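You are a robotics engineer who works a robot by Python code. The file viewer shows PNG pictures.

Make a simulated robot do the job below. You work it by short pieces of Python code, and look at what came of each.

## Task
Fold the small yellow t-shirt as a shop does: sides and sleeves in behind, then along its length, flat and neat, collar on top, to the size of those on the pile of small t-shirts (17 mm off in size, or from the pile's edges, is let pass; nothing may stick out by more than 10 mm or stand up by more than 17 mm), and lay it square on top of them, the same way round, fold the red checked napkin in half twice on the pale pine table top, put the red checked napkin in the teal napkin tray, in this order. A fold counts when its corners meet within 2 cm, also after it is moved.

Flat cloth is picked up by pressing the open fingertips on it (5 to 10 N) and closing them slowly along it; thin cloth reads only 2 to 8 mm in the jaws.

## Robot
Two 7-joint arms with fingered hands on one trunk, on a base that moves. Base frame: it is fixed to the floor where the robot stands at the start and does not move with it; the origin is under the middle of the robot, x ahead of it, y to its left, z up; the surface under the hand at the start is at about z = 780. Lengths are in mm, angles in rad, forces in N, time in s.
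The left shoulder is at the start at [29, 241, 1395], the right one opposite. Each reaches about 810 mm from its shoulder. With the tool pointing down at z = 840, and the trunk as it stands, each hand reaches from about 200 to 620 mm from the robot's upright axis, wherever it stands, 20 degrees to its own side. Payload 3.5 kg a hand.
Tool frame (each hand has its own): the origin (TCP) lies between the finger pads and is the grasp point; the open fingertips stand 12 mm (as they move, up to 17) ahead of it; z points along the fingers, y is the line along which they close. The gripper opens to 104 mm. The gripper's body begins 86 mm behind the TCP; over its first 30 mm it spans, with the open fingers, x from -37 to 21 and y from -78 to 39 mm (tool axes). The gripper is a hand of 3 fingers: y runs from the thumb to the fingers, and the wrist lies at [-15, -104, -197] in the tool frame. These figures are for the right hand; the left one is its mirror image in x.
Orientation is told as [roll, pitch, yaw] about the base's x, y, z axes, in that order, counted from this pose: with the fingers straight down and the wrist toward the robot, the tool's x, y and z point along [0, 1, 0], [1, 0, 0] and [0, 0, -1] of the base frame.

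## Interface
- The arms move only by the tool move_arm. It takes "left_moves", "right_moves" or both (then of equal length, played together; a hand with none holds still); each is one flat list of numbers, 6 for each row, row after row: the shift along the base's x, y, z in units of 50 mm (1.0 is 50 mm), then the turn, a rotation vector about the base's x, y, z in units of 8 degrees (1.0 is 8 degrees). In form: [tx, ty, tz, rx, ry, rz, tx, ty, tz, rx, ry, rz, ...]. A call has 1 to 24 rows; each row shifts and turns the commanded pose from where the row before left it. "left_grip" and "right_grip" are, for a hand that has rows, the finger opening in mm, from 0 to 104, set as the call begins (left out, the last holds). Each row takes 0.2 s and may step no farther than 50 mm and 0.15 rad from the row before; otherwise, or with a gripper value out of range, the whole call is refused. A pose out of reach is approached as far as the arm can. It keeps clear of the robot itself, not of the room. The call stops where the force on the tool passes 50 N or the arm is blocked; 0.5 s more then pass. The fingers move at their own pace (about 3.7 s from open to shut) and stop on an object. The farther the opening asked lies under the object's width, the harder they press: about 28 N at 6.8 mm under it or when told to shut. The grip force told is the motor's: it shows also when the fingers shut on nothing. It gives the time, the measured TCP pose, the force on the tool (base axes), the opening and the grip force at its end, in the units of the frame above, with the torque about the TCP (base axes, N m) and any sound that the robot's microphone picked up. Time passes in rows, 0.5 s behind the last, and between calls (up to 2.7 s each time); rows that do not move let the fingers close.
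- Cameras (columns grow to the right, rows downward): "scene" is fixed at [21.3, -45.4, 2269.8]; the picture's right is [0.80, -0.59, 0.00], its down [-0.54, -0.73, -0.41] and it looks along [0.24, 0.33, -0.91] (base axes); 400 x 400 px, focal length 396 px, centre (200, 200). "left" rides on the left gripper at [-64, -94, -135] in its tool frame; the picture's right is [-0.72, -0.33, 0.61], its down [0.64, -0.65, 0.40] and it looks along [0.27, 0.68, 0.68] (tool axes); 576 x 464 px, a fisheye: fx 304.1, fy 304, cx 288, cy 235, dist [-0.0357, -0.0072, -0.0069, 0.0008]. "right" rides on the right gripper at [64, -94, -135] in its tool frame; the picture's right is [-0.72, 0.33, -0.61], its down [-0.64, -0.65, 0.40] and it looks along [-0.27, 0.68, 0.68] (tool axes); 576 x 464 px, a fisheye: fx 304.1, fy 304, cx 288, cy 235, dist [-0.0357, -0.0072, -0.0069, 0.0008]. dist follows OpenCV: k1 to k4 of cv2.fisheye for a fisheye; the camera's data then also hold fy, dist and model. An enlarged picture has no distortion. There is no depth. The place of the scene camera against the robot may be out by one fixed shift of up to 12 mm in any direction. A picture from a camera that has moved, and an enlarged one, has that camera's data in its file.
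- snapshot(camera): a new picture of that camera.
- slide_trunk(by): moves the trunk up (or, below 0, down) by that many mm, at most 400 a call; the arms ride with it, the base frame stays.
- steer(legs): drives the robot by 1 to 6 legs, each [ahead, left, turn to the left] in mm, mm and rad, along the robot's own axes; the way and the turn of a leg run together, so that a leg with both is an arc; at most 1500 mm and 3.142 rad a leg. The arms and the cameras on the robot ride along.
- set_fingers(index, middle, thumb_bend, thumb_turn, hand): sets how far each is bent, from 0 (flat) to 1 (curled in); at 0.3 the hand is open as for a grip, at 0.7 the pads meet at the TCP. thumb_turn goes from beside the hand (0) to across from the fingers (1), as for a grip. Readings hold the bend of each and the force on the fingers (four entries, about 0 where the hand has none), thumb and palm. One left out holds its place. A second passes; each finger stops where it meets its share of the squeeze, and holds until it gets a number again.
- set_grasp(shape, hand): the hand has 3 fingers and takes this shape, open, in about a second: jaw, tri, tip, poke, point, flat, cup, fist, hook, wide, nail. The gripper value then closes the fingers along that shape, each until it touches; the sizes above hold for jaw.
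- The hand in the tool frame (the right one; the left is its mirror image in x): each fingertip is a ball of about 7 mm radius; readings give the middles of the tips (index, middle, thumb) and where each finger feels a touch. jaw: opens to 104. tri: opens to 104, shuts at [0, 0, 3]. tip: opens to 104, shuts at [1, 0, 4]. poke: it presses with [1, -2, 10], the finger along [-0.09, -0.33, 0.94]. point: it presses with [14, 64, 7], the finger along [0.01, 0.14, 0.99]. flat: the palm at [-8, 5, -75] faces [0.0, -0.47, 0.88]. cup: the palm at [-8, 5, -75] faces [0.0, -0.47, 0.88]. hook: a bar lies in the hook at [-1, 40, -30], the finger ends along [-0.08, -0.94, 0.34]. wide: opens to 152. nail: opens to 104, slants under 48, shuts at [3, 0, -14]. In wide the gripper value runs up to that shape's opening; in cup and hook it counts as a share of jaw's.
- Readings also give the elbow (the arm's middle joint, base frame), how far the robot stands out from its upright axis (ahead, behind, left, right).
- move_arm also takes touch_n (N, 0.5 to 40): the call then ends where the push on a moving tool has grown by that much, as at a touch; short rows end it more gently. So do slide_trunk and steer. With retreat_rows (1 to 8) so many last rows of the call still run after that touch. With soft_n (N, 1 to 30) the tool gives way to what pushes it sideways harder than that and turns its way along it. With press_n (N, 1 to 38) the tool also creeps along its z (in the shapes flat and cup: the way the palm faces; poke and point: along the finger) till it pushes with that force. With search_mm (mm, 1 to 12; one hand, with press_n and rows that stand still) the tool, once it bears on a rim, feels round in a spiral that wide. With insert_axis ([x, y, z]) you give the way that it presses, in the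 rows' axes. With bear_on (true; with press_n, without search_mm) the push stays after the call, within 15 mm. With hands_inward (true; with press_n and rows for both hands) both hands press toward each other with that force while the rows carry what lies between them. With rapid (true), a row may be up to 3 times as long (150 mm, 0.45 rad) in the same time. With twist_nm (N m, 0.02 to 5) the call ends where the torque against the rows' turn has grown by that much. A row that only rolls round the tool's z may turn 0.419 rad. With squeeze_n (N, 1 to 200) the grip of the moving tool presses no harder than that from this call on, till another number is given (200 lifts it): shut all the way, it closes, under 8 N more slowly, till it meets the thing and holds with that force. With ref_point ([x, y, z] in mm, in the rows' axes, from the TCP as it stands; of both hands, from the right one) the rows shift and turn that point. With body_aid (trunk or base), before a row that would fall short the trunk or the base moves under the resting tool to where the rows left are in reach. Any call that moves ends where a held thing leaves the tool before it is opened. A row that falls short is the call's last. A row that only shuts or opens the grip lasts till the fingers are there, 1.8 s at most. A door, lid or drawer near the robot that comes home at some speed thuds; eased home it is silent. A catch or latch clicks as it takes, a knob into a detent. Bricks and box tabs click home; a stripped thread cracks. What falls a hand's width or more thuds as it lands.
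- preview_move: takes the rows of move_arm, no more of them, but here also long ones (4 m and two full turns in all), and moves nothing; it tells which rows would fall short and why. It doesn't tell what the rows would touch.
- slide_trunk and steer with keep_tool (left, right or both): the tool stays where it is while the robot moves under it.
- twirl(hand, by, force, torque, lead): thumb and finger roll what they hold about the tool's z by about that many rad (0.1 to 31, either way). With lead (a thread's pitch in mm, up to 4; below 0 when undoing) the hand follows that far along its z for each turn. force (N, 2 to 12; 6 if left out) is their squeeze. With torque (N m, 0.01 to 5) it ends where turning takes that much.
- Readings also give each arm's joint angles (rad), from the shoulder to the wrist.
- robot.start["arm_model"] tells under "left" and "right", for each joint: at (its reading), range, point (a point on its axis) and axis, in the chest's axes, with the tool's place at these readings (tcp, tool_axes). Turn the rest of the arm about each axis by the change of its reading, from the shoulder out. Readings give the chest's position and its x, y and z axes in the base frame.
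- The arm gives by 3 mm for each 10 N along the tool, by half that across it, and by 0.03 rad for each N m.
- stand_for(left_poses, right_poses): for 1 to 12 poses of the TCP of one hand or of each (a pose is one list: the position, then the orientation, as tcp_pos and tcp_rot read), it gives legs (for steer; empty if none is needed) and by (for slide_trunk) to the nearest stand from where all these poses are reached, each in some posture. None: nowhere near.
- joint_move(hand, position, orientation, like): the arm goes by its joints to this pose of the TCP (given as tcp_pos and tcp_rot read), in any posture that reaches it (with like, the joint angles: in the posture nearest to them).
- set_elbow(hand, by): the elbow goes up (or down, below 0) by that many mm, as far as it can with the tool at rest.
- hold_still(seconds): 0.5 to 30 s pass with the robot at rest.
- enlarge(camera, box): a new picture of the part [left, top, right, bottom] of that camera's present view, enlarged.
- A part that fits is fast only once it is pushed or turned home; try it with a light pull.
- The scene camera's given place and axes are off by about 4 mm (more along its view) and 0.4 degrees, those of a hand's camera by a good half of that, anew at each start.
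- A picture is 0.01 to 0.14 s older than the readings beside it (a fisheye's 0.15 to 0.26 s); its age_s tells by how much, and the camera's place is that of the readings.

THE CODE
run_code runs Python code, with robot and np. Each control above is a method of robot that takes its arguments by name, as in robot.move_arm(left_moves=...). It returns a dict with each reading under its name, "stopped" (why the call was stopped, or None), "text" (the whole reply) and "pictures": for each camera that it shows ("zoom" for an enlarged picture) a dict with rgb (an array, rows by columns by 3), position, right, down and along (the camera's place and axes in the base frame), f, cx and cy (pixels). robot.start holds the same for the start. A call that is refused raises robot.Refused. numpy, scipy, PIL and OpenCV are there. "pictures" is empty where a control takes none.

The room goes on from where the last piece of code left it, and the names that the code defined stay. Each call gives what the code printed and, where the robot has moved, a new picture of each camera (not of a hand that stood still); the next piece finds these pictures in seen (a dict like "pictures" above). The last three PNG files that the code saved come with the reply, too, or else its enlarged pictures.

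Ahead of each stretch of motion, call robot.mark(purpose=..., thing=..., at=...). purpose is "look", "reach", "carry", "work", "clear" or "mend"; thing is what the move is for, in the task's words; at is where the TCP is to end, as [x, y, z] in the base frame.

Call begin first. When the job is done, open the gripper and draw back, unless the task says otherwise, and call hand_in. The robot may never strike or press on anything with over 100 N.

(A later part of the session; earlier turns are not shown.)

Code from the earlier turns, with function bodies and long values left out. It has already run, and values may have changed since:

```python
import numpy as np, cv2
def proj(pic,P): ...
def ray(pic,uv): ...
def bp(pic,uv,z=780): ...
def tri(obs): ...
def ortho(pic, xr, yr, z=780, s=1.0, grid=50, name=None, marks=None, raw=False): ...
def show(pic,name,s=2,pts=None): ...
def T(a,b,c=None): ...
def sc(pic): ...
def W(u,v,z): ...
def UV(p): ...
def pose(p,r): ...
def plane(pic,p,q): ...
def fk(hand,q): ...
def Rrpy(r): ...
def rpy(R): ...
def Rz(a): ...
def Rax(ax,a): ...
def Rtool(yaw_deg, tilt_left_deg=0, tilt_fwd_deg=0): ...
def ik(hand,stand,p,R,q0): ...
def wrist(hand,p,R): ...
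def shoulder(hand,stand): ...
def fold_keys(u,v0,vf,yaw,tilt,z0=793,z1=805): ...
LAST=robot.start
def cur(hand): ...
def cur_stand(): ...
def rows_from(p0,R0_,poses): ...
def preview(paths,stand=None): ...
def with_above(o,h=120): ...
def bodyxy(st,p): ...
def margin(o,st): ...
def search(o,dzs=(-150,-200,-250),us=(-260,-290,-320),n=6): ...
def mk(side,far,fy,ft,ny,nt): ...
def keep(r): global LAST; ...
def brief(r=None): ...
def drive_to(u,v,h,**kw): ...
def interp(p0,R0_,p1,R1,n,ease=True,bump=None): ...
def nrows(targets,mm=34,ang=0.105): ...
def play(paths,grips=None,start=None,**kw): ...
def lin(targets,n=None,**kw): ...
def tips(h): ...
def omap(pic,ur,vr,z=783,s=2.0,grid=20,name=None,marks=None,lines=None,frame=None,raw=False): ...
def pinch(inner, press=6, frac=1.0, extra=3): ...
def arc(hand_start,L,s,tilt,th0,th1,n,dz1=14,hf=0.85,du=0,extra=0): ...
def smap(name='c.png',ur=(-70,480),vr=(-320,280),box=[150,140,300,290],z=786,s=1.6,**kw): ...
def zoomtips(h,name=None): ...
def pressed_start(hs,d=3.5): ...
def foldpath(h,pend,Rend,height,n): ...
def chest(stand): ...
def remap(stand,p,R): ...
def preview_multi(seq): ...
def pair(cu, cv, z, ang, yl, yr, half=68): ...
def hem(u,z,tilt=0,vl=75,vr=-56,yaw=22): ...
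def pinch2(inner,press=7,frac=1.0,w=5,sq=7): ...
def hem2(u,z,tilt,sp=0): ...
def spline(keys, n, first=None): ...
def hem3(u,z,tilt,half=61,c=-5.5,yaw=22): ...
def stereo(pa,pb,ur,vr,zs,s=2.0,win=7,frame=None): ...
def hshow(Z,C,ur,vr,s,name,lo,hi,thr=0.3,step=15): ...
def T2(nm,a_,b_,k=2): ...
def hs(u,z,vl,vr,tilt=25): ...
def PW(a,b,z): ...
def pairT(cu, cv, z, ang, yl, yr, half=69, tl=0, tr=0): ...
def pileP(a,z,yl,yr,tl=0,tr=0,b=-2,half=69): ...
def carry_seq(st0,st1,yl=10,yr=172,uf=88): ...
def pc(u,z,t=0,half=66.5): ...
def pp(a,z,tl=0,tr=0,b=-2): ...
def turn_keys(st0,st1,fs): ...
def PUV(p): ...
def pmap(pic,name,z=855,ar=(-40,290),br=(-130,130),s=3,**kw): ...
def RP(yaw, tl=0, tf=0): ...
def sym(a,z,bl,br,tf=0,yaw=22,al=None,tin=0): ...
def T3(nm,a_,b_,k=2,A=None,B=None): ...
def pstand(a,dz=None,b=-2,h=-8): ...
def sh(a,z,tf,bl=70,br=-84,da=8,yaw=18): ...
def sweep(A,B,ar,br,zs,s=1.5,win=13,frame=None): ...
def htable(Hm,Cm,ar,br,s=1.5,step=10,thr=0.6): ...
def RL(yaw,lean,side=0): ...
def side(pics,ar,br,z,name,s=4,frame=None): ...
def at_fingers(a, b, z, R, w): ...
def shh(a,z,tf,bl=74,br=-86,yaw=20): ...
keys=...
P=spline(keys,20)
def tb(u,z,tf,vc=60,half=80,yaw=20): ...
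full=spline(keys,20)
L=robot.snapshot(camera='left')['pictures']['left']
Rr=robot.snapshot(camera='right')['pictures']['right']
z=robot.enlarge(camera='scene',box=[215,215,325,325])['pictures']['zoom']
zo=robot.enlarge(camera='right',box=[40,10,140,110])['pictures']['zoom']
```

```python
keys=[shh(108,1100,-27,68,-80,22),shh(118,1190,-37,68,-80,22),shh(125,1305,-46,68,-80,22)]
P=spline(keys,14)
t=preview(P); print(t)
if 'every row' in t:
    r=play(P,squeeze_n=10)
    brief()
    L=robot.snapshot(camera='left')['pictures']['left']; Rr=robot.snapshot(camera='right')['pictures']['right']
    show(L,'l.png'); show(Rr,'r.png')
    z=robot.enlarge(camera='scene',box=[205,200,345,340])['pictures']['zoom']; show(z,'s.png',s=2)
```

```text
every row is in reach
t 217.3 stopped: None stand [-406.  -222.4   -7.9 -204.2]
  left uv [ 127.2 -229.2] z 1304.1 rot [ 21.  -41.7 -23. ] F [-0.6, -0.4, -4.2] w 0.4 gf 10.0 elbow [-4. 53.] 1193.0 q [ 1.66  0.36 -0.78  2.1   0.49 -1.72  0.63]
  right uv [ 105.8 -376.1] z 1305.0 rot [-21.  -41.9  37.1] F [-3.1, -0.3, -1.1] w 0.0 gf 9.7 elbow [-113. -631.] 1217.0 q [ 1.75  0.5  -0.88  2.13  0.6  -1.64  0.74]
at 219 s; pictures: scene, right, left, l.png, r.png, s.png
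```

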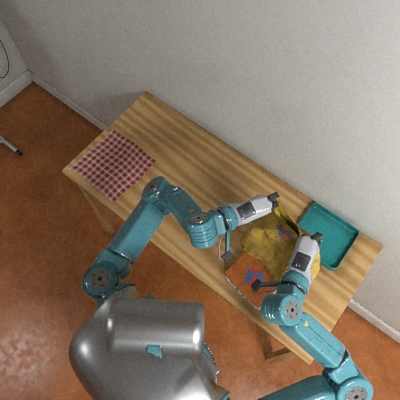

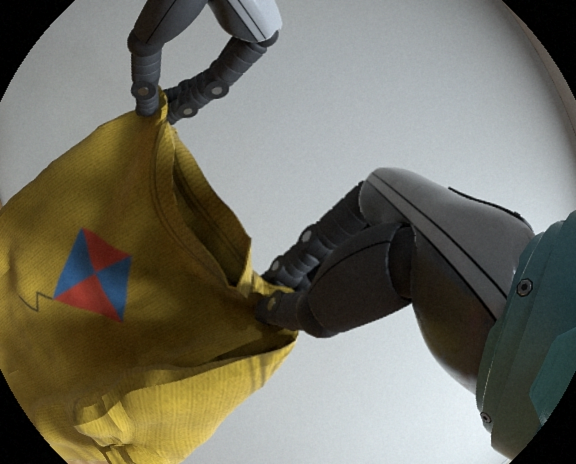

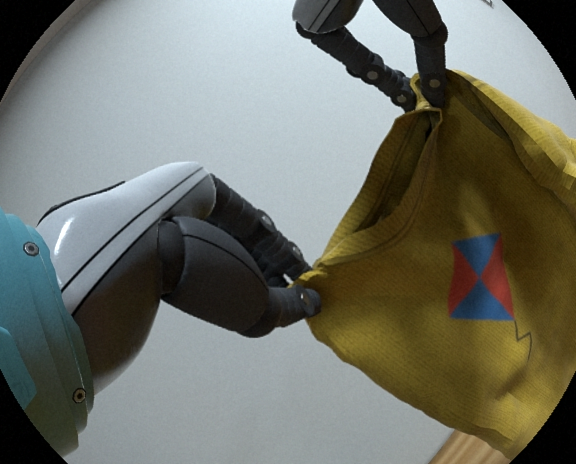

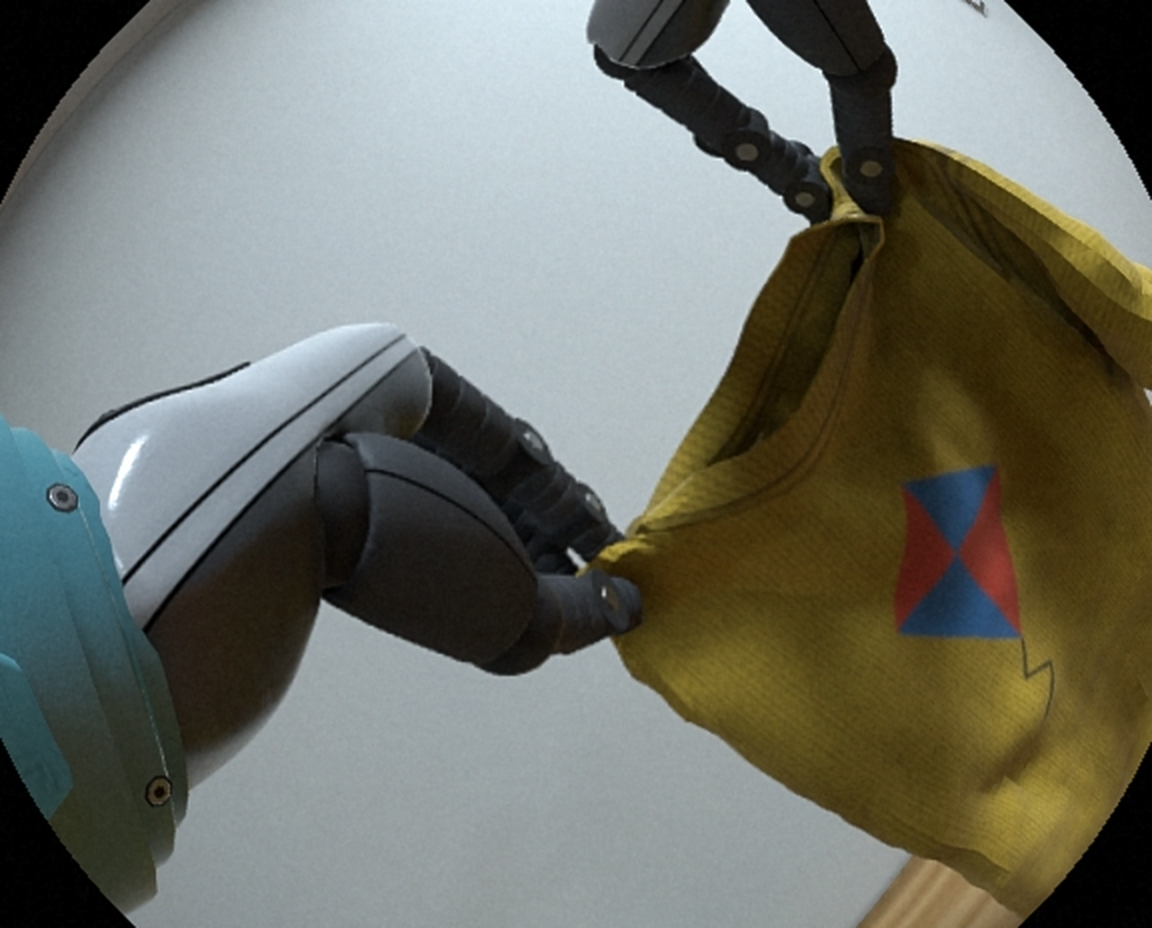

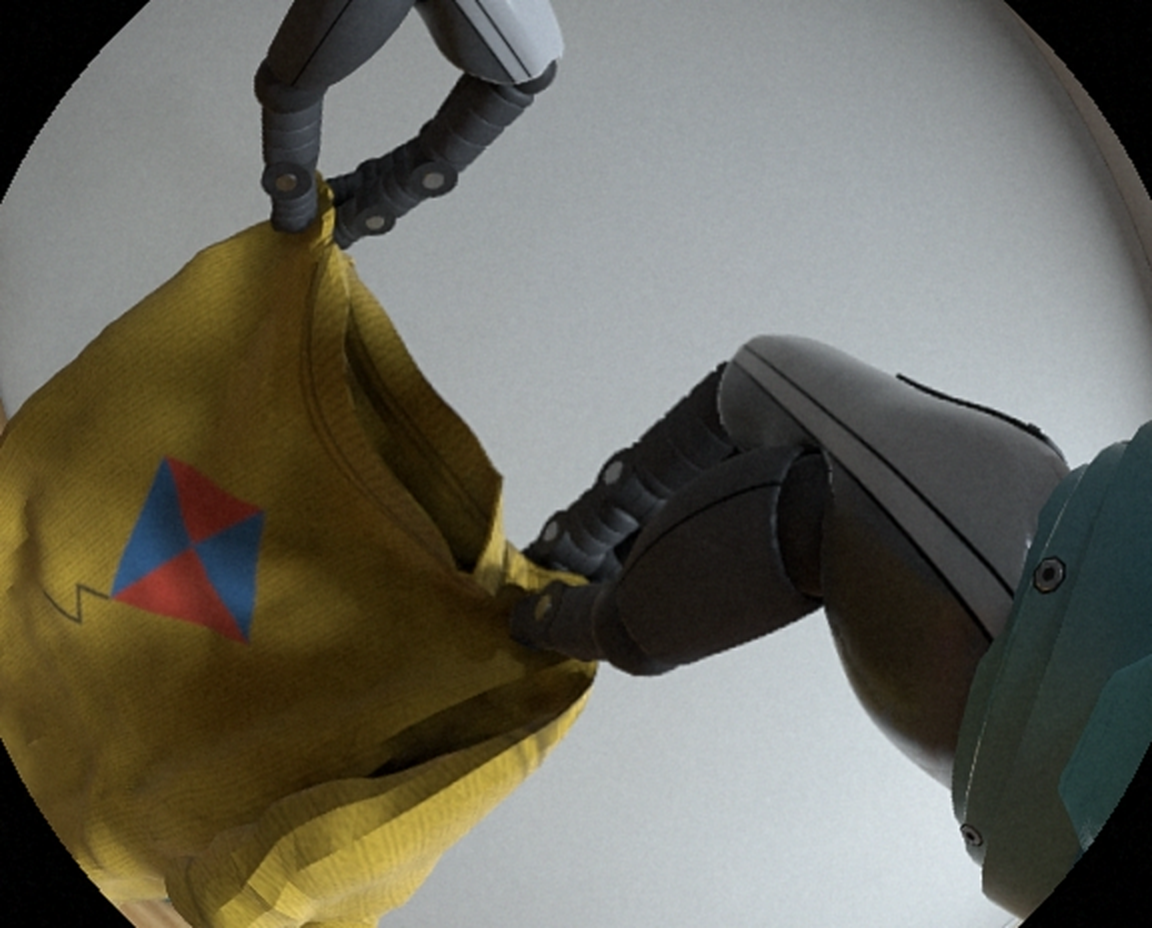

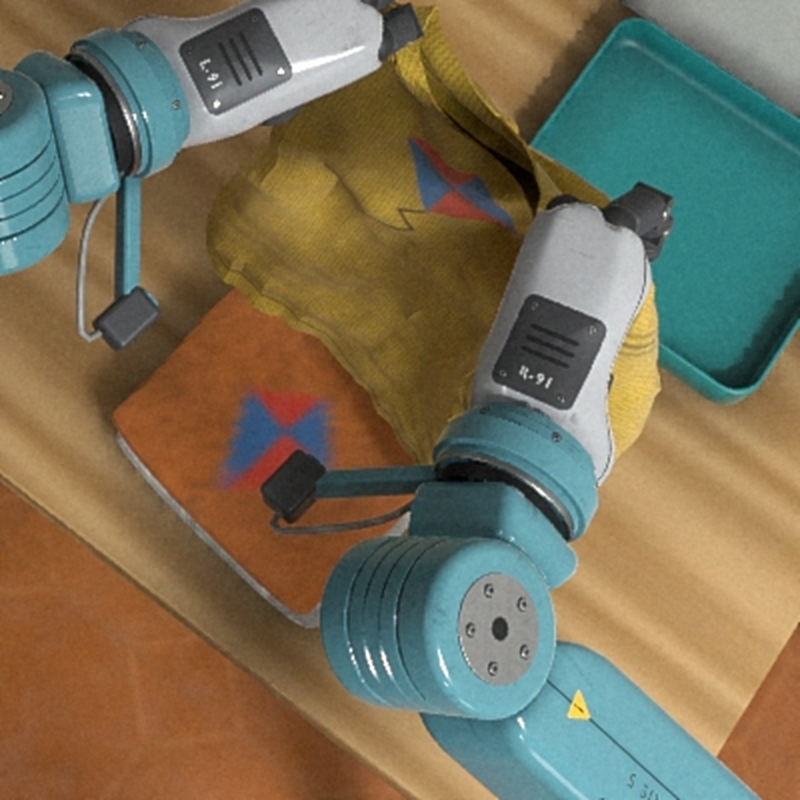

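```python
def tb(u,z,tf,vc=60,half=72,yl=22,yr=22): return {'left':(W(u,vc+half,z),Rtool(-yl,0,tf)),'right':(W(u,vc-half,z),Rtool(yr,0,tf))}
s0=cur_stand()
for us,dz in ((-290,-80),(-320,-80),(-320,-130),(-350,-130),(-290,0)):
    st=(us,60,0,dz)
    ks=[(290,1300,10),(400,1245,-12),(330,1130,-8),(220,1010,0),(110,900,0),(40,840,-12),(-22,800,-28)]
    seq=[(st,tb(*k,yr=50)) for k in ks]
    print(us,dz,preview_multi(seq)[:520])
```

```text
-290 -80 every row is in reach
-320 -80 right hand would fall short: row 2 (row 2: the arm is stretched; short by 83.0 mm and 0.244 rad; another posture of the arm reaches the last pose; with body_aid the robot looks for a place from which the rows are in reach)
-320 -130 right hand would fall short: row 1, 2 (row 1: the arm is stretched; short by 4.0 mm and 0.035 rad; another posture of the arm reaches the last pose; with body_aid the robot looks for a place from which the rows are in reach)
-350 -130 left hand would fall short: row 1, 2 (row 1: the arm is stretched; short by 8.0 mm and 0.052 rad; another posture of the arm reaches the last pose; with body_aid the robot looks for a place from which the rows are in reach)
right hand would fall short: row 1, 2, 3 (row 1: the arm is stretched; short by 18.0 mm and 0.122 rad; another posture of the arm reaches the last pose; with body_aid the robot looks for a place from which the rows are in reach)
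-290 0 left hand would fall short: row 7 (row 7: the arm would meet the robot's body; short by 28.0 mm and 0.105 rad; the last pose is in reach with the trunk moved by -150.0 mm; with body_aid the robot looks for a place from which the rows are in reach)
at 222 s; pictures: scene
```

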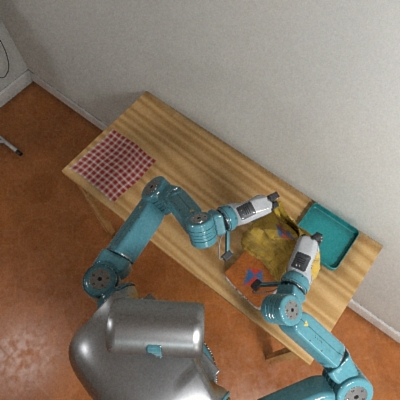

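```python
r=drive_to(-288,60,0); print(r['stopped'])
r=keep(robot.slide_trunk(by=135,keep_tool='both')); print(r['stopped'])
brief()
P=lin(tb(300,1285,10,yr=50,half=70),8)
t=preview(P); print(t)
if 'every row' in t:
    r=play(P,squeeze_n=10)
    brief()
L=robot.snapshot(camera='left')['pictures']['left']; Rr=robot.snapshot(camera='right')['pictures']['right']
show(L,'l.png'); show(Rr,'r.png')
z=robot.enlarge(camera='scene',box=[160,100,320,260])['pictures']['zoom']; show(z,'s.png',s=2)
```

```text
None
None
t 227.1 stopped: None stand [-289.    68.1    0.4  -68.7]
  left uv [239.8 136.8] z 1303.2 rot [ 21.  -41.8 -14.8] F [-0.5, 0.1, -3.9] w 0.4 gf 10.1 elbow [ 11. 433.] 1238.0 q [ 1.24  0.49 -0.98  2.2   0.19 -1.47  0.75]
  right uv [239.6 -11. ] z 1304.1 rot [-21.  -41.9  45.3] F [-2.3, -0.5, -1.0] w 0.0 gf 10.0 elbow [   9. -323.] 1270.0 q [ 1.35  0.61 -1.09  2.24  0.25 -1.43  0.88]
every row is in reach
Traceback (most recent call last):
  File "code114", line 7, in <module>
    r=play(P,squeeze_n=10)
  File "code12", line 41, in play
    r=keep(robot.move_arm(**args))
           ~~~~~~~~~~~~~~^^^^^^^^
Refused: row 3 steps farther than a row can; nothing moved
at 227 s; pictures: scene, right, left
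```

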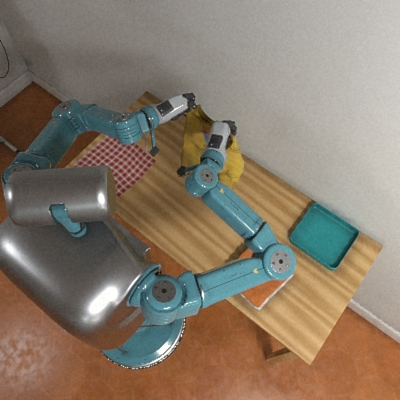

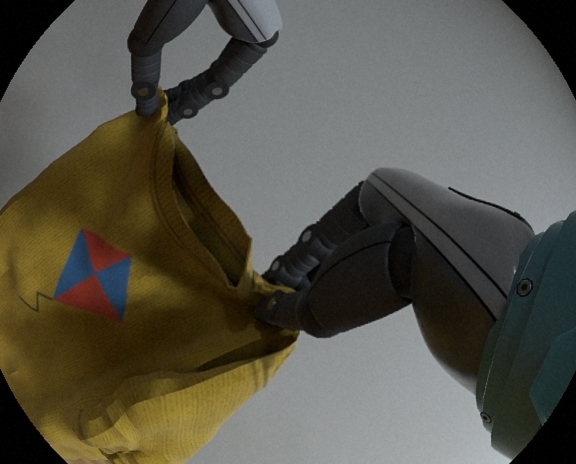

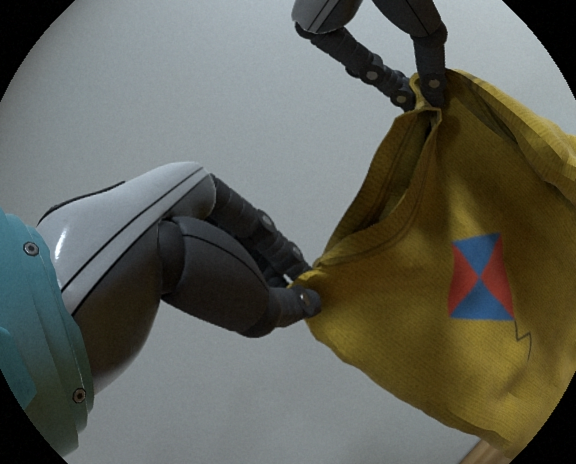

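```python
P=lin(tb(300,1285,10,yr=50,half=70),11)
t=preview(P); print(t)
if 'every row' in t:
    r=play(P,squeeze_n=10)
    brief()
L=robot.snapshot(camera='left')['pictures']['left']; Rr=robot.snapshot(camera='right')['pictures']['right']
show(L,'l.png'); show(Rr,'r.png')
z=robot.enlarge(camera='scene',box=[160,70,290,200])['pictures']['zoom']; show(z,'s.png',s=2)
```

```text
every row is in reach
t 230.6 stopped: None stand [-289.    68.1    0.4  -69.9]
  left uv [300.2 129.9] z 1285.5 rot [-3.9  9.6 -7.4] F [-0.2, -0.7, -0.3] w 0.5 gf 10.4 elbow [ 50. 324.] 1353.0 q [ 1.66  0.12 -0.88  0.97  1.05 -1.68  0.33]
  right uv [300.2 -10.5] z 1285.5 rot [ 7.5  6.1 65.5] F [0.7, 0.0, -0.4] w 0.0 gf 10.6 elbow [  51. -207.] 1367.0 q [ 1.71  0.2  -0.98  0.81  1.46 -1.57 -0.22]
at 232 s; pictures: scene, right, left, l.png, r.png, s.png
```

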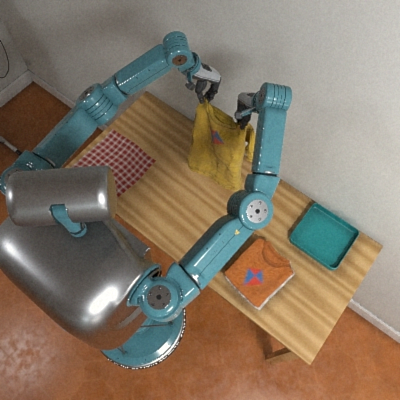

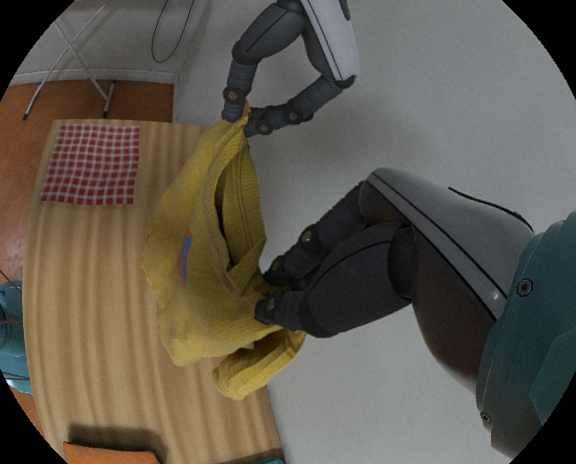

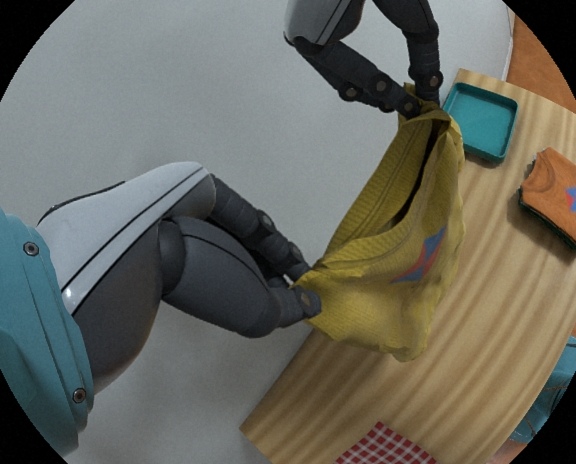

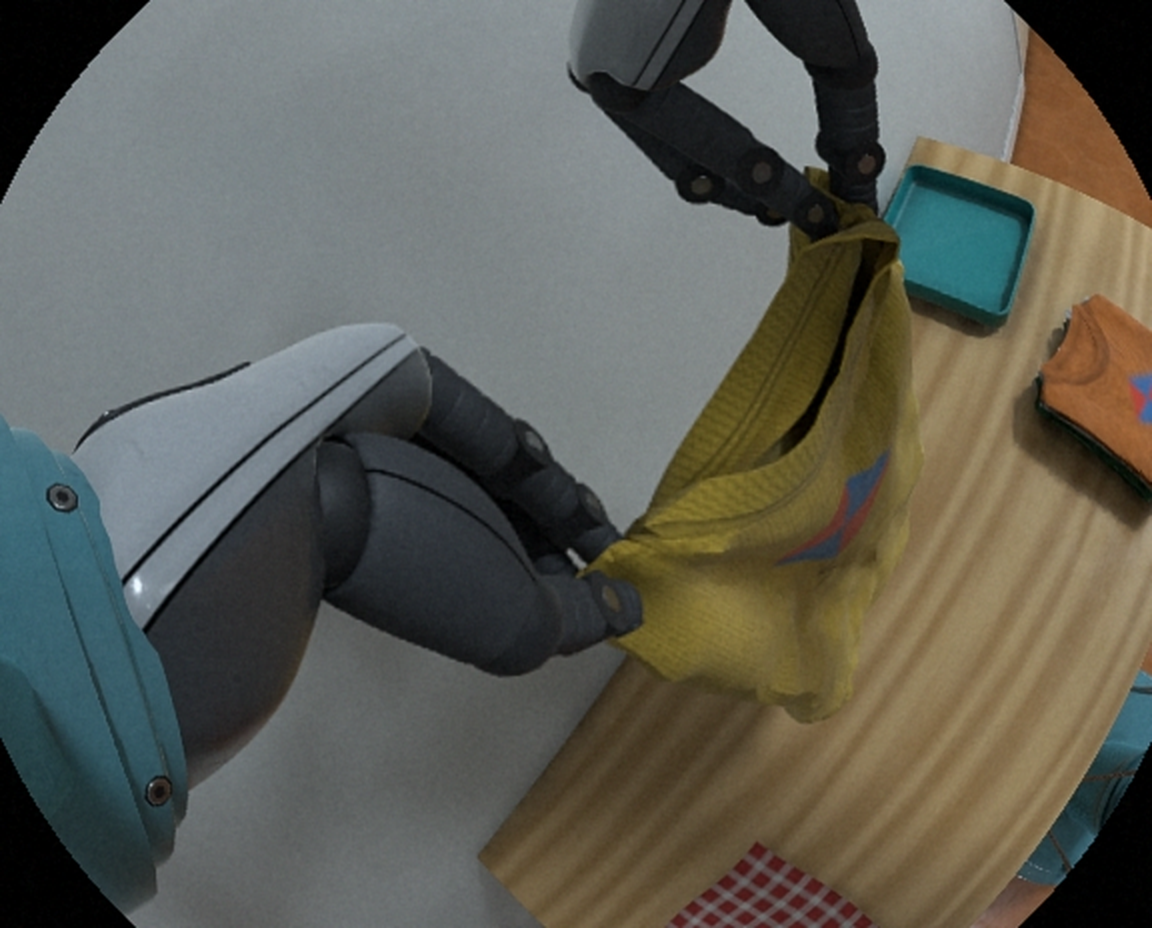

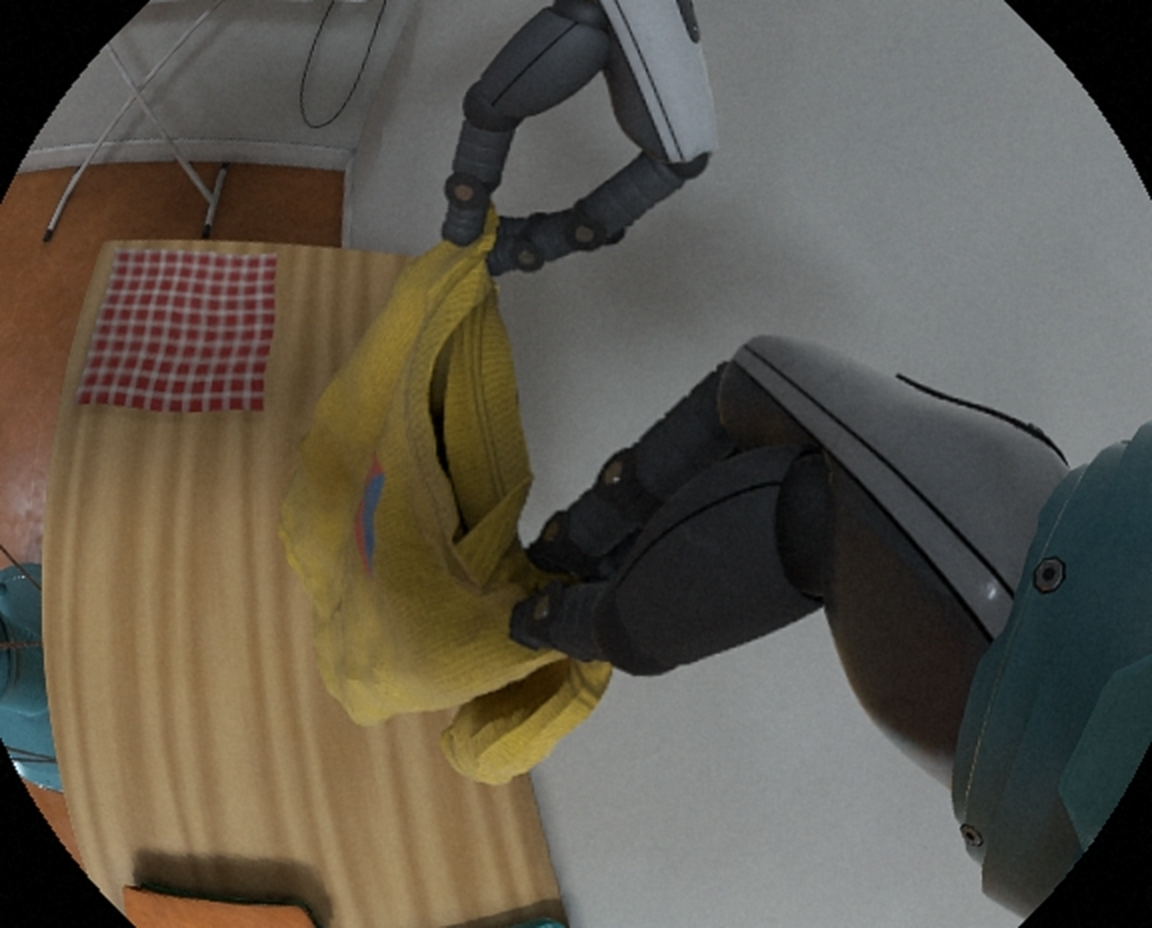

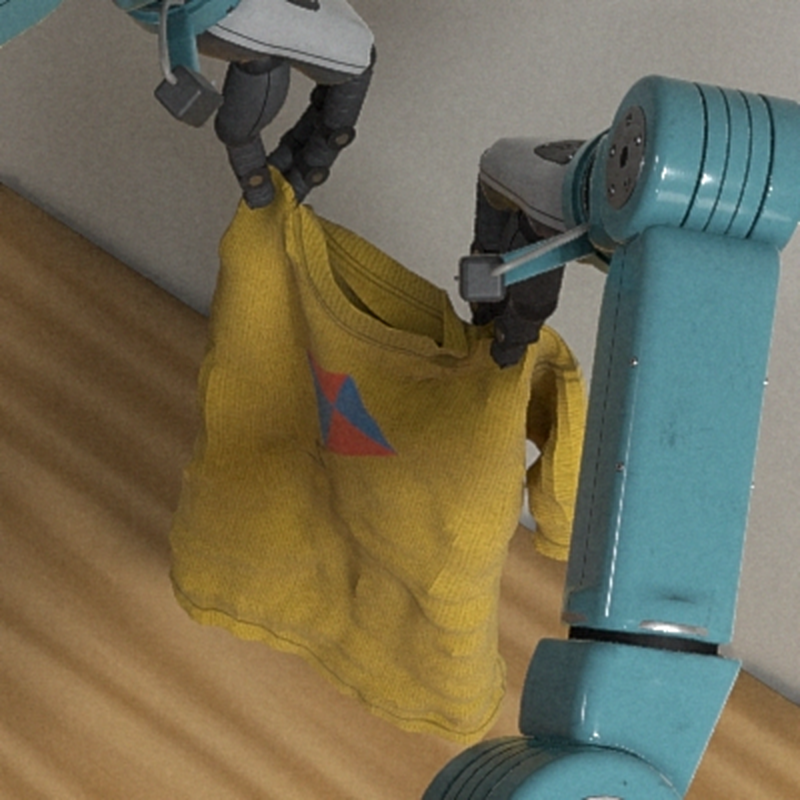

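```python
ks=[tb(380,1268,-8,yr=48,half=70),tb(425,1240,-20,yr=45,half=70),tb(395,1205,-16,yr=46,half=70),tb(320,1135,-8,yr=48,half=70),tb(215,1035,2,yr=50,half=70)]
P=spline(ks,20)
t=preview(P); print(t)
if 'every row' in t:
    r=play(P,squeeze_n=10)
    brief()
    L=robot.snapshot(camera='left')['pictures']['left']; Rr=robot.snapshot(camera='right')['pictures']['right']
    show(L,'l.png'); show(Rr,'r.png')
    z=robot.enlarge(camera='scene',box=[150,105,290,245])['pictures']['zoom']; show(z,'s.png',s=2)
```

```text
every row is in reach
t 237.4 stopped: None stand [-289.    68.1    0.4  -68.9]
  left uv [214.8 131. ] z 1035.2 rot [-0.6  1.3 -6.6] F [0.1, -0.2, -0.3] w 0.5 gf 9.5 elbow [-13. 417.] 1172.0 q [ 1.    0.44 -1.07  1.78  0.64 -1.37  0.72]
  right uv [214.6  -9.9] z 1034.8 rot [ 1.6  1.6 65. ] F [1.0, -0.6, -0.6] w 0.0 gf 10.0 elbow [  -8. -316.] 1211.0 q [ 1.13  0.59 -1.19  1.68  1.13 -1.08  0.14]
at 239 s; pictures: scene, right, left, l.png, r.png, s.png
```

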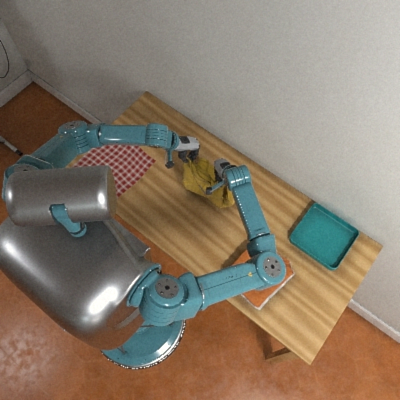

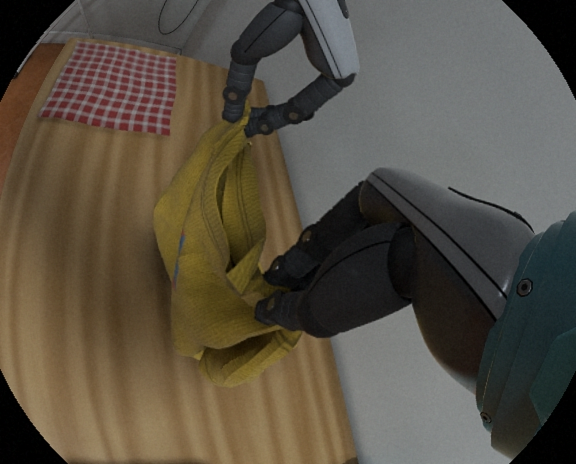

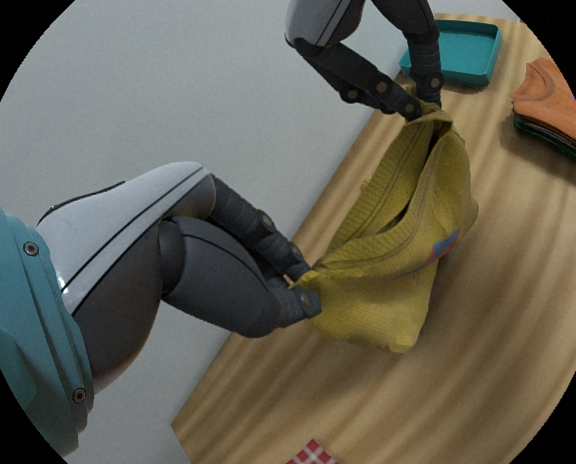

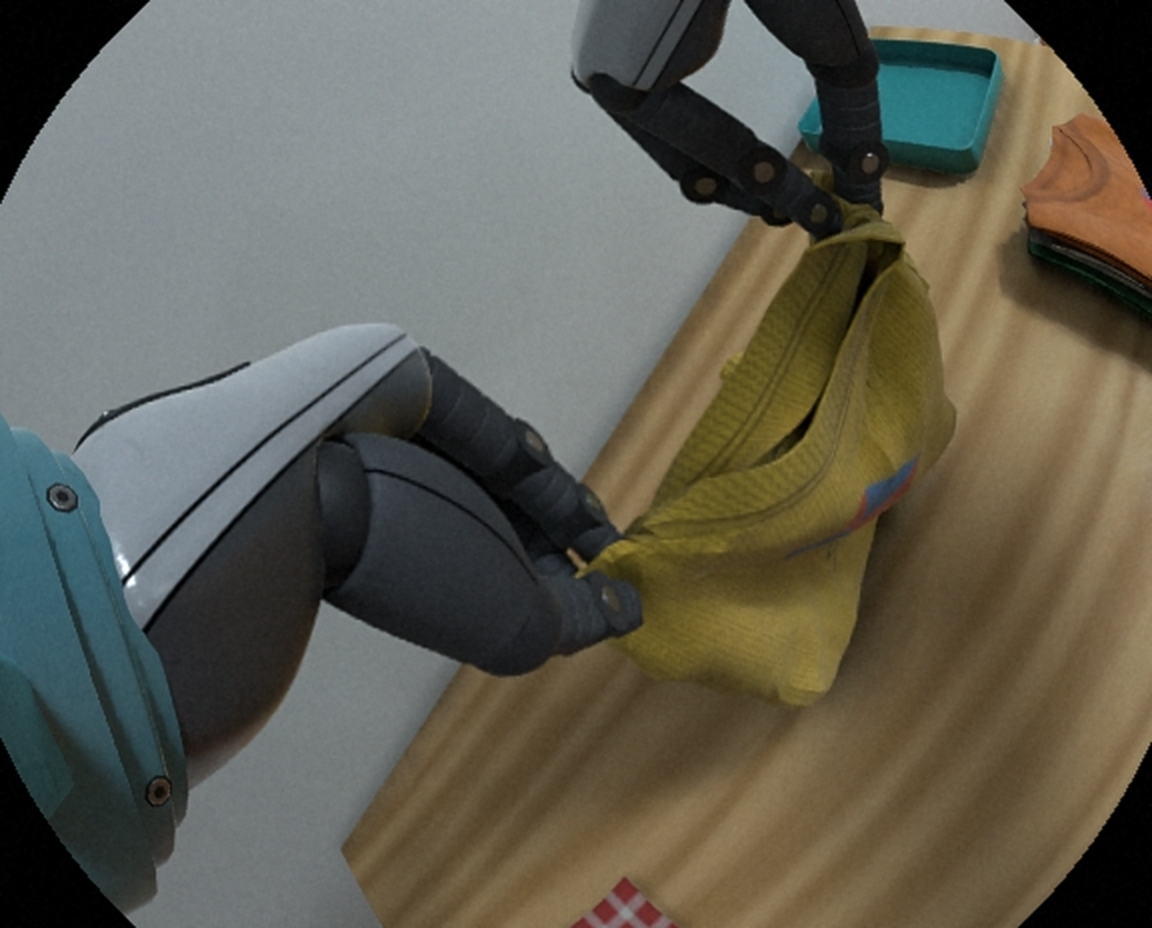

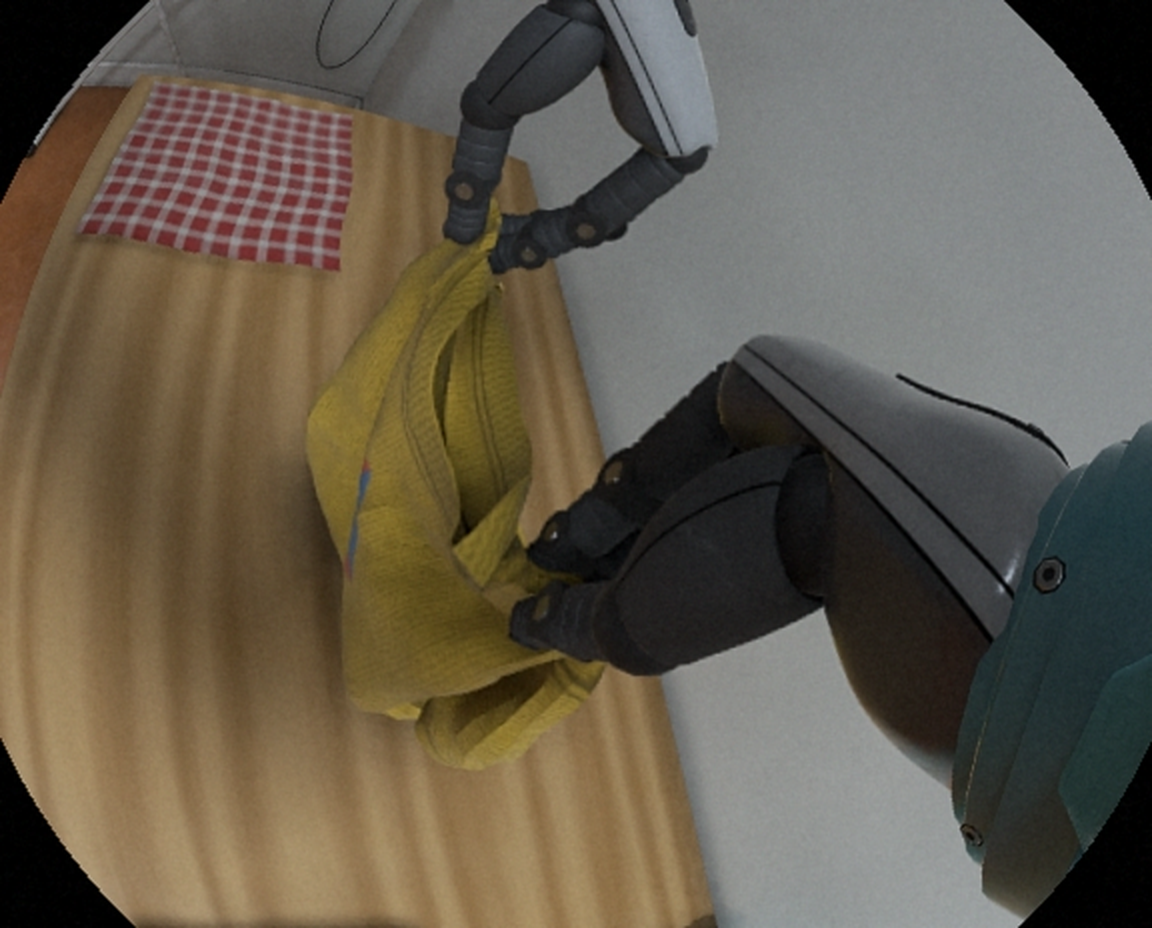

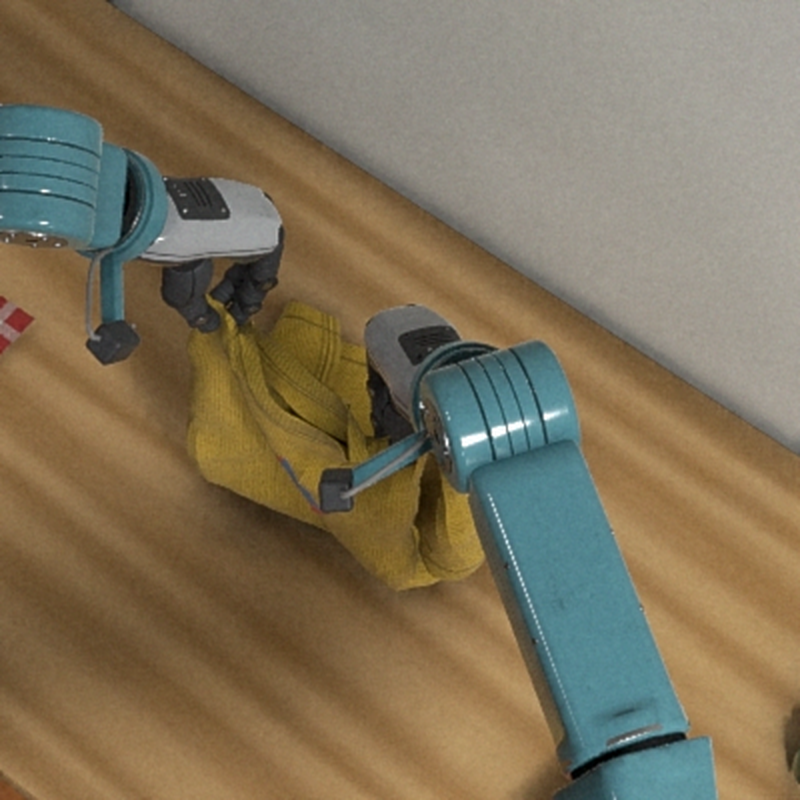

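```python
ks=[tb(115,932,2,yr=50,half=70),tb(30,848,-10,yr=42,half=71),tb(-18,808,-24,yr=32,half=72)]
P=spline(ks,14)
t=preview(P); print(t)
if 'every row' in t:
    r=play(P,squeeze_n=10)
    brief()
    L=robot.snapshot(camera='left')['pictures']['left']; Rr=robot.snapshot(camera='right')['pictures']['right']
    show(L,'l.png'); show(Rr,'r.png')
    z=robot.enlarge(camera='scene',box=[130,135,270,275])['pictures']['zoom']
    omap(sc(z),(-70,470),(-160,260),z=790,s=2,grid=20,name='m.png')
```

```text
every row is in reach
t 243.3 stopped: None stand [-289.    68.1    0.4  -69.1]
  left uv [-18.3 131.2] z 808.2 rot [  9.1 -21.8  -8.8] F [0.1, -0.1, -1.3] w 0.5 gf 9.9 elbow [-218.  443.] 1055.0 q [ 0.17  0.55 -1.48  1.83 -0.94 -1.09  1.45]
  right uv [-17.7 -12.3] z 807.9 rot [-13.2 -20.   49.6] F [-0.6, -0.4, 0.2] w 0.0 gf 10.1 elbow [-267. -321.] 1063.0 q [-0.07  0.6  -1.16  1.88 -0.96 -0.78  1.18]
at 243 s; pictures: scene, right, left, l.png, r.png, m.png
```

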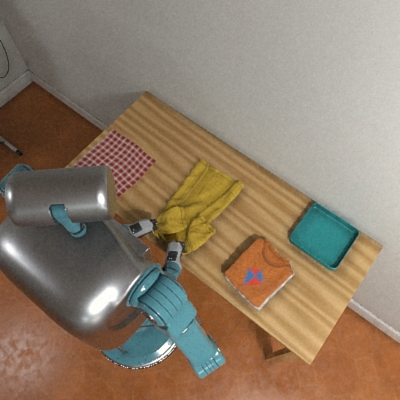

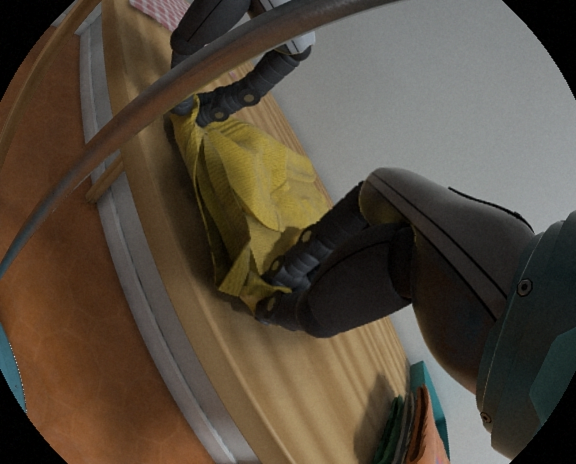

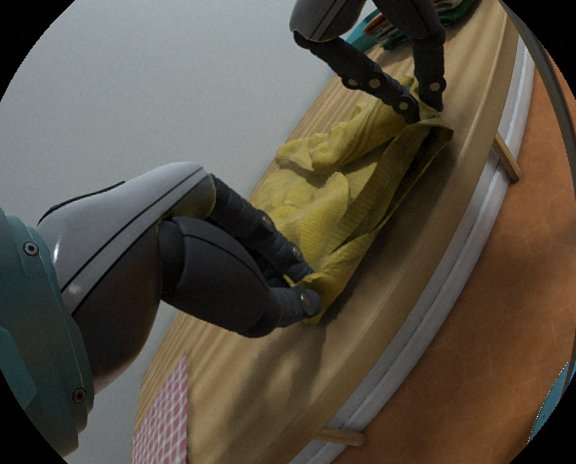

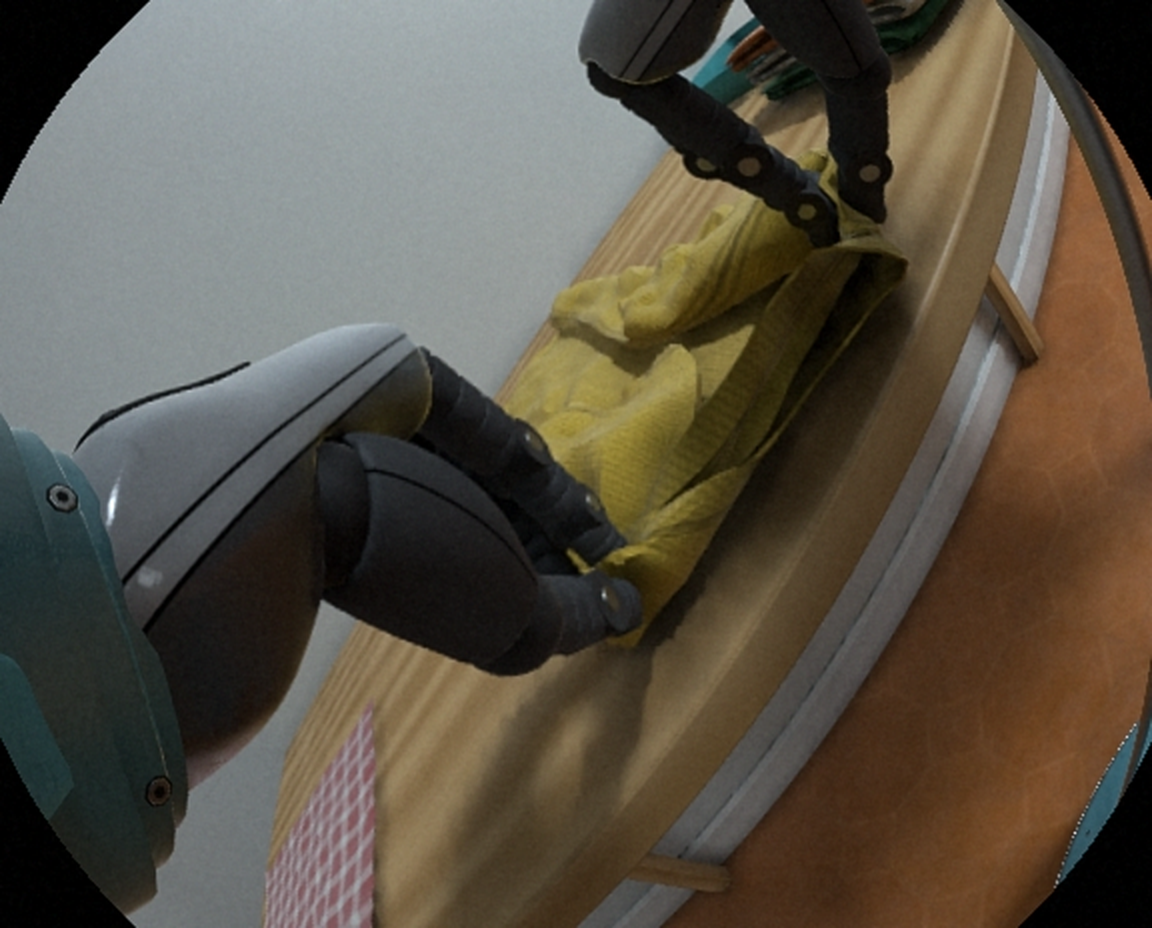

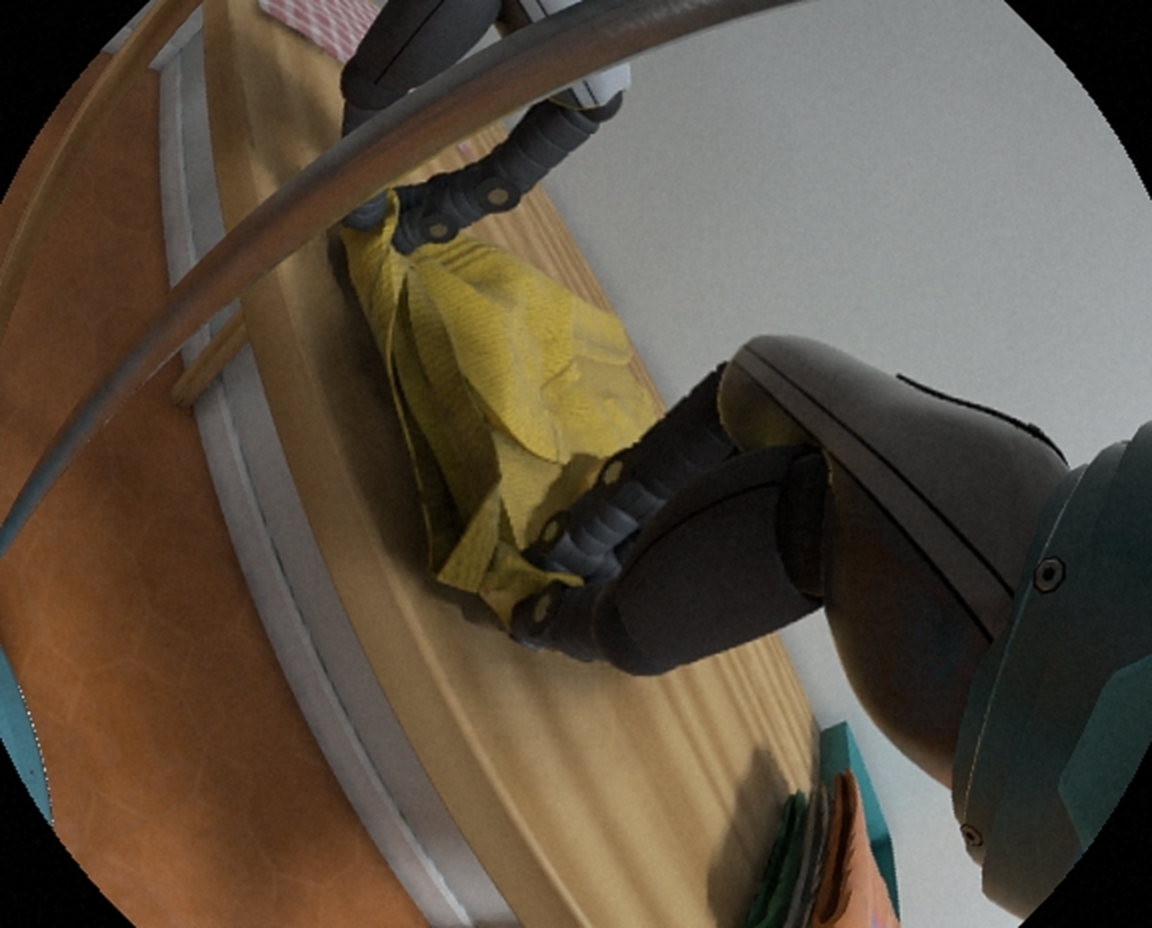

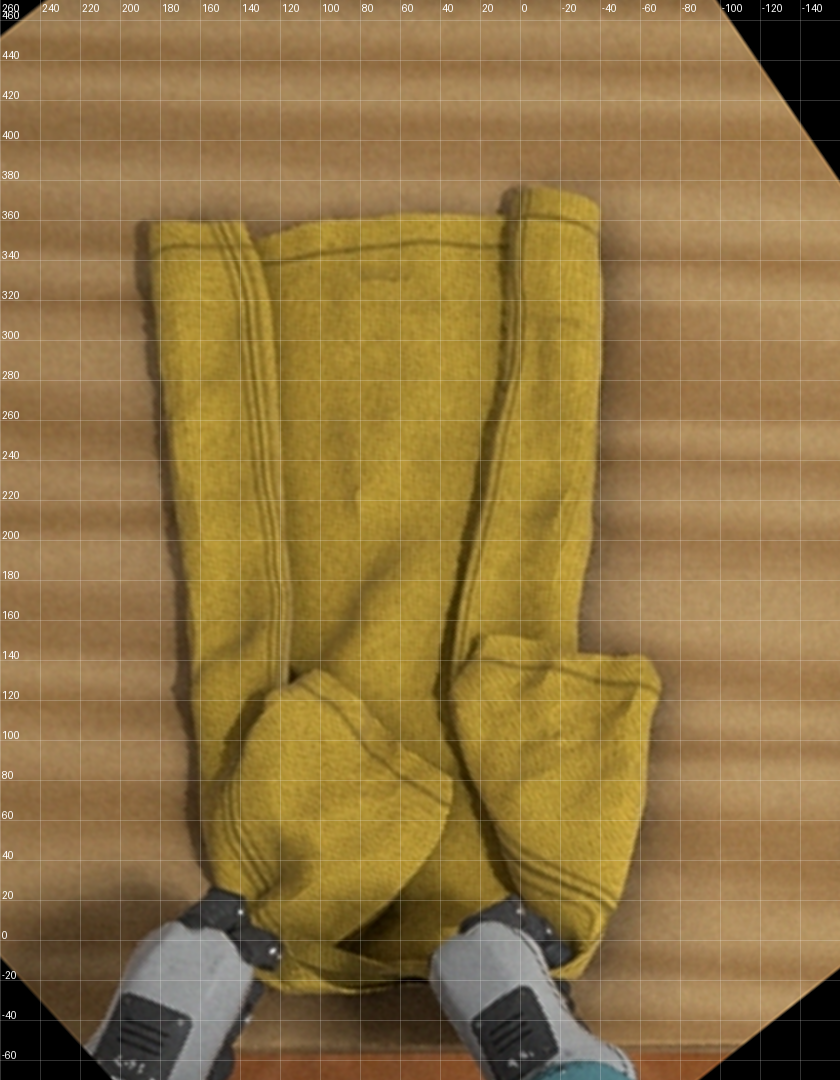

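```python
r=keep(robot.steer(legs=[[-110,0,0]],keep_tool='both')); print(r['stopped'],np.round(cur_stand(),1))
def two(ul,ur,z,tf,vl,vr,yl=22,yr=22): return {'left':(W(ul,vl,z),Rtool(-yl,0,tf)),'right':(W(ur,vr,z),Rtool(yr,0,tf))}
P=lin(two(-41,-45,800,-38,133,-14,20,20),4)
t=preview(P); print(t)
if 'every row' in t:
    r=play(P,squeeze_n=10)
    brief()
    L=robot.snapshot(camera='left')['pictures']['left']; Rr=robot.snapshot(camera='right')['pictures']['right']
    show(L,'l.png'); show(Rr,'r.png')
    z=robot.enlarge(camera='scene',box=[130,140,265,275])['pictures']['zoom']
    omap(sc(z),(-90,420),(-120,240),z=790,s=2,grid=20,name='m.png')
```

```text
None [-396.1   64.7    0.5  -69. ]
every row is in reach
t 247.4 stopped: None stand [-396.1   64.6    0.5  -69. ]
  left uv [-41.4 132.9] z 800.7 rot [ 14.7 -35.6  -9.5] F [0.4, 0.0, -1.6] w 0.6 gf 10.2 elbow [-303.  412.] 1046.0 q [ 0.24  0.44 -1.44  1.51 -1.23 -1.03  1.73]
  right uv [-45.4 -14.1] z 800.0 rot [-14.7 -35.2  39.7] F [-1.2, -0.6, 0.0] w 0.0 gf 9.7 elbow [-372. -268.] 1038.0 q [-0.05  0.4  -1.02  1.54 -1.46 -0.76  1.66]
at 247 s; pictures: scene, right, left, l.png, r.png, m.png
```

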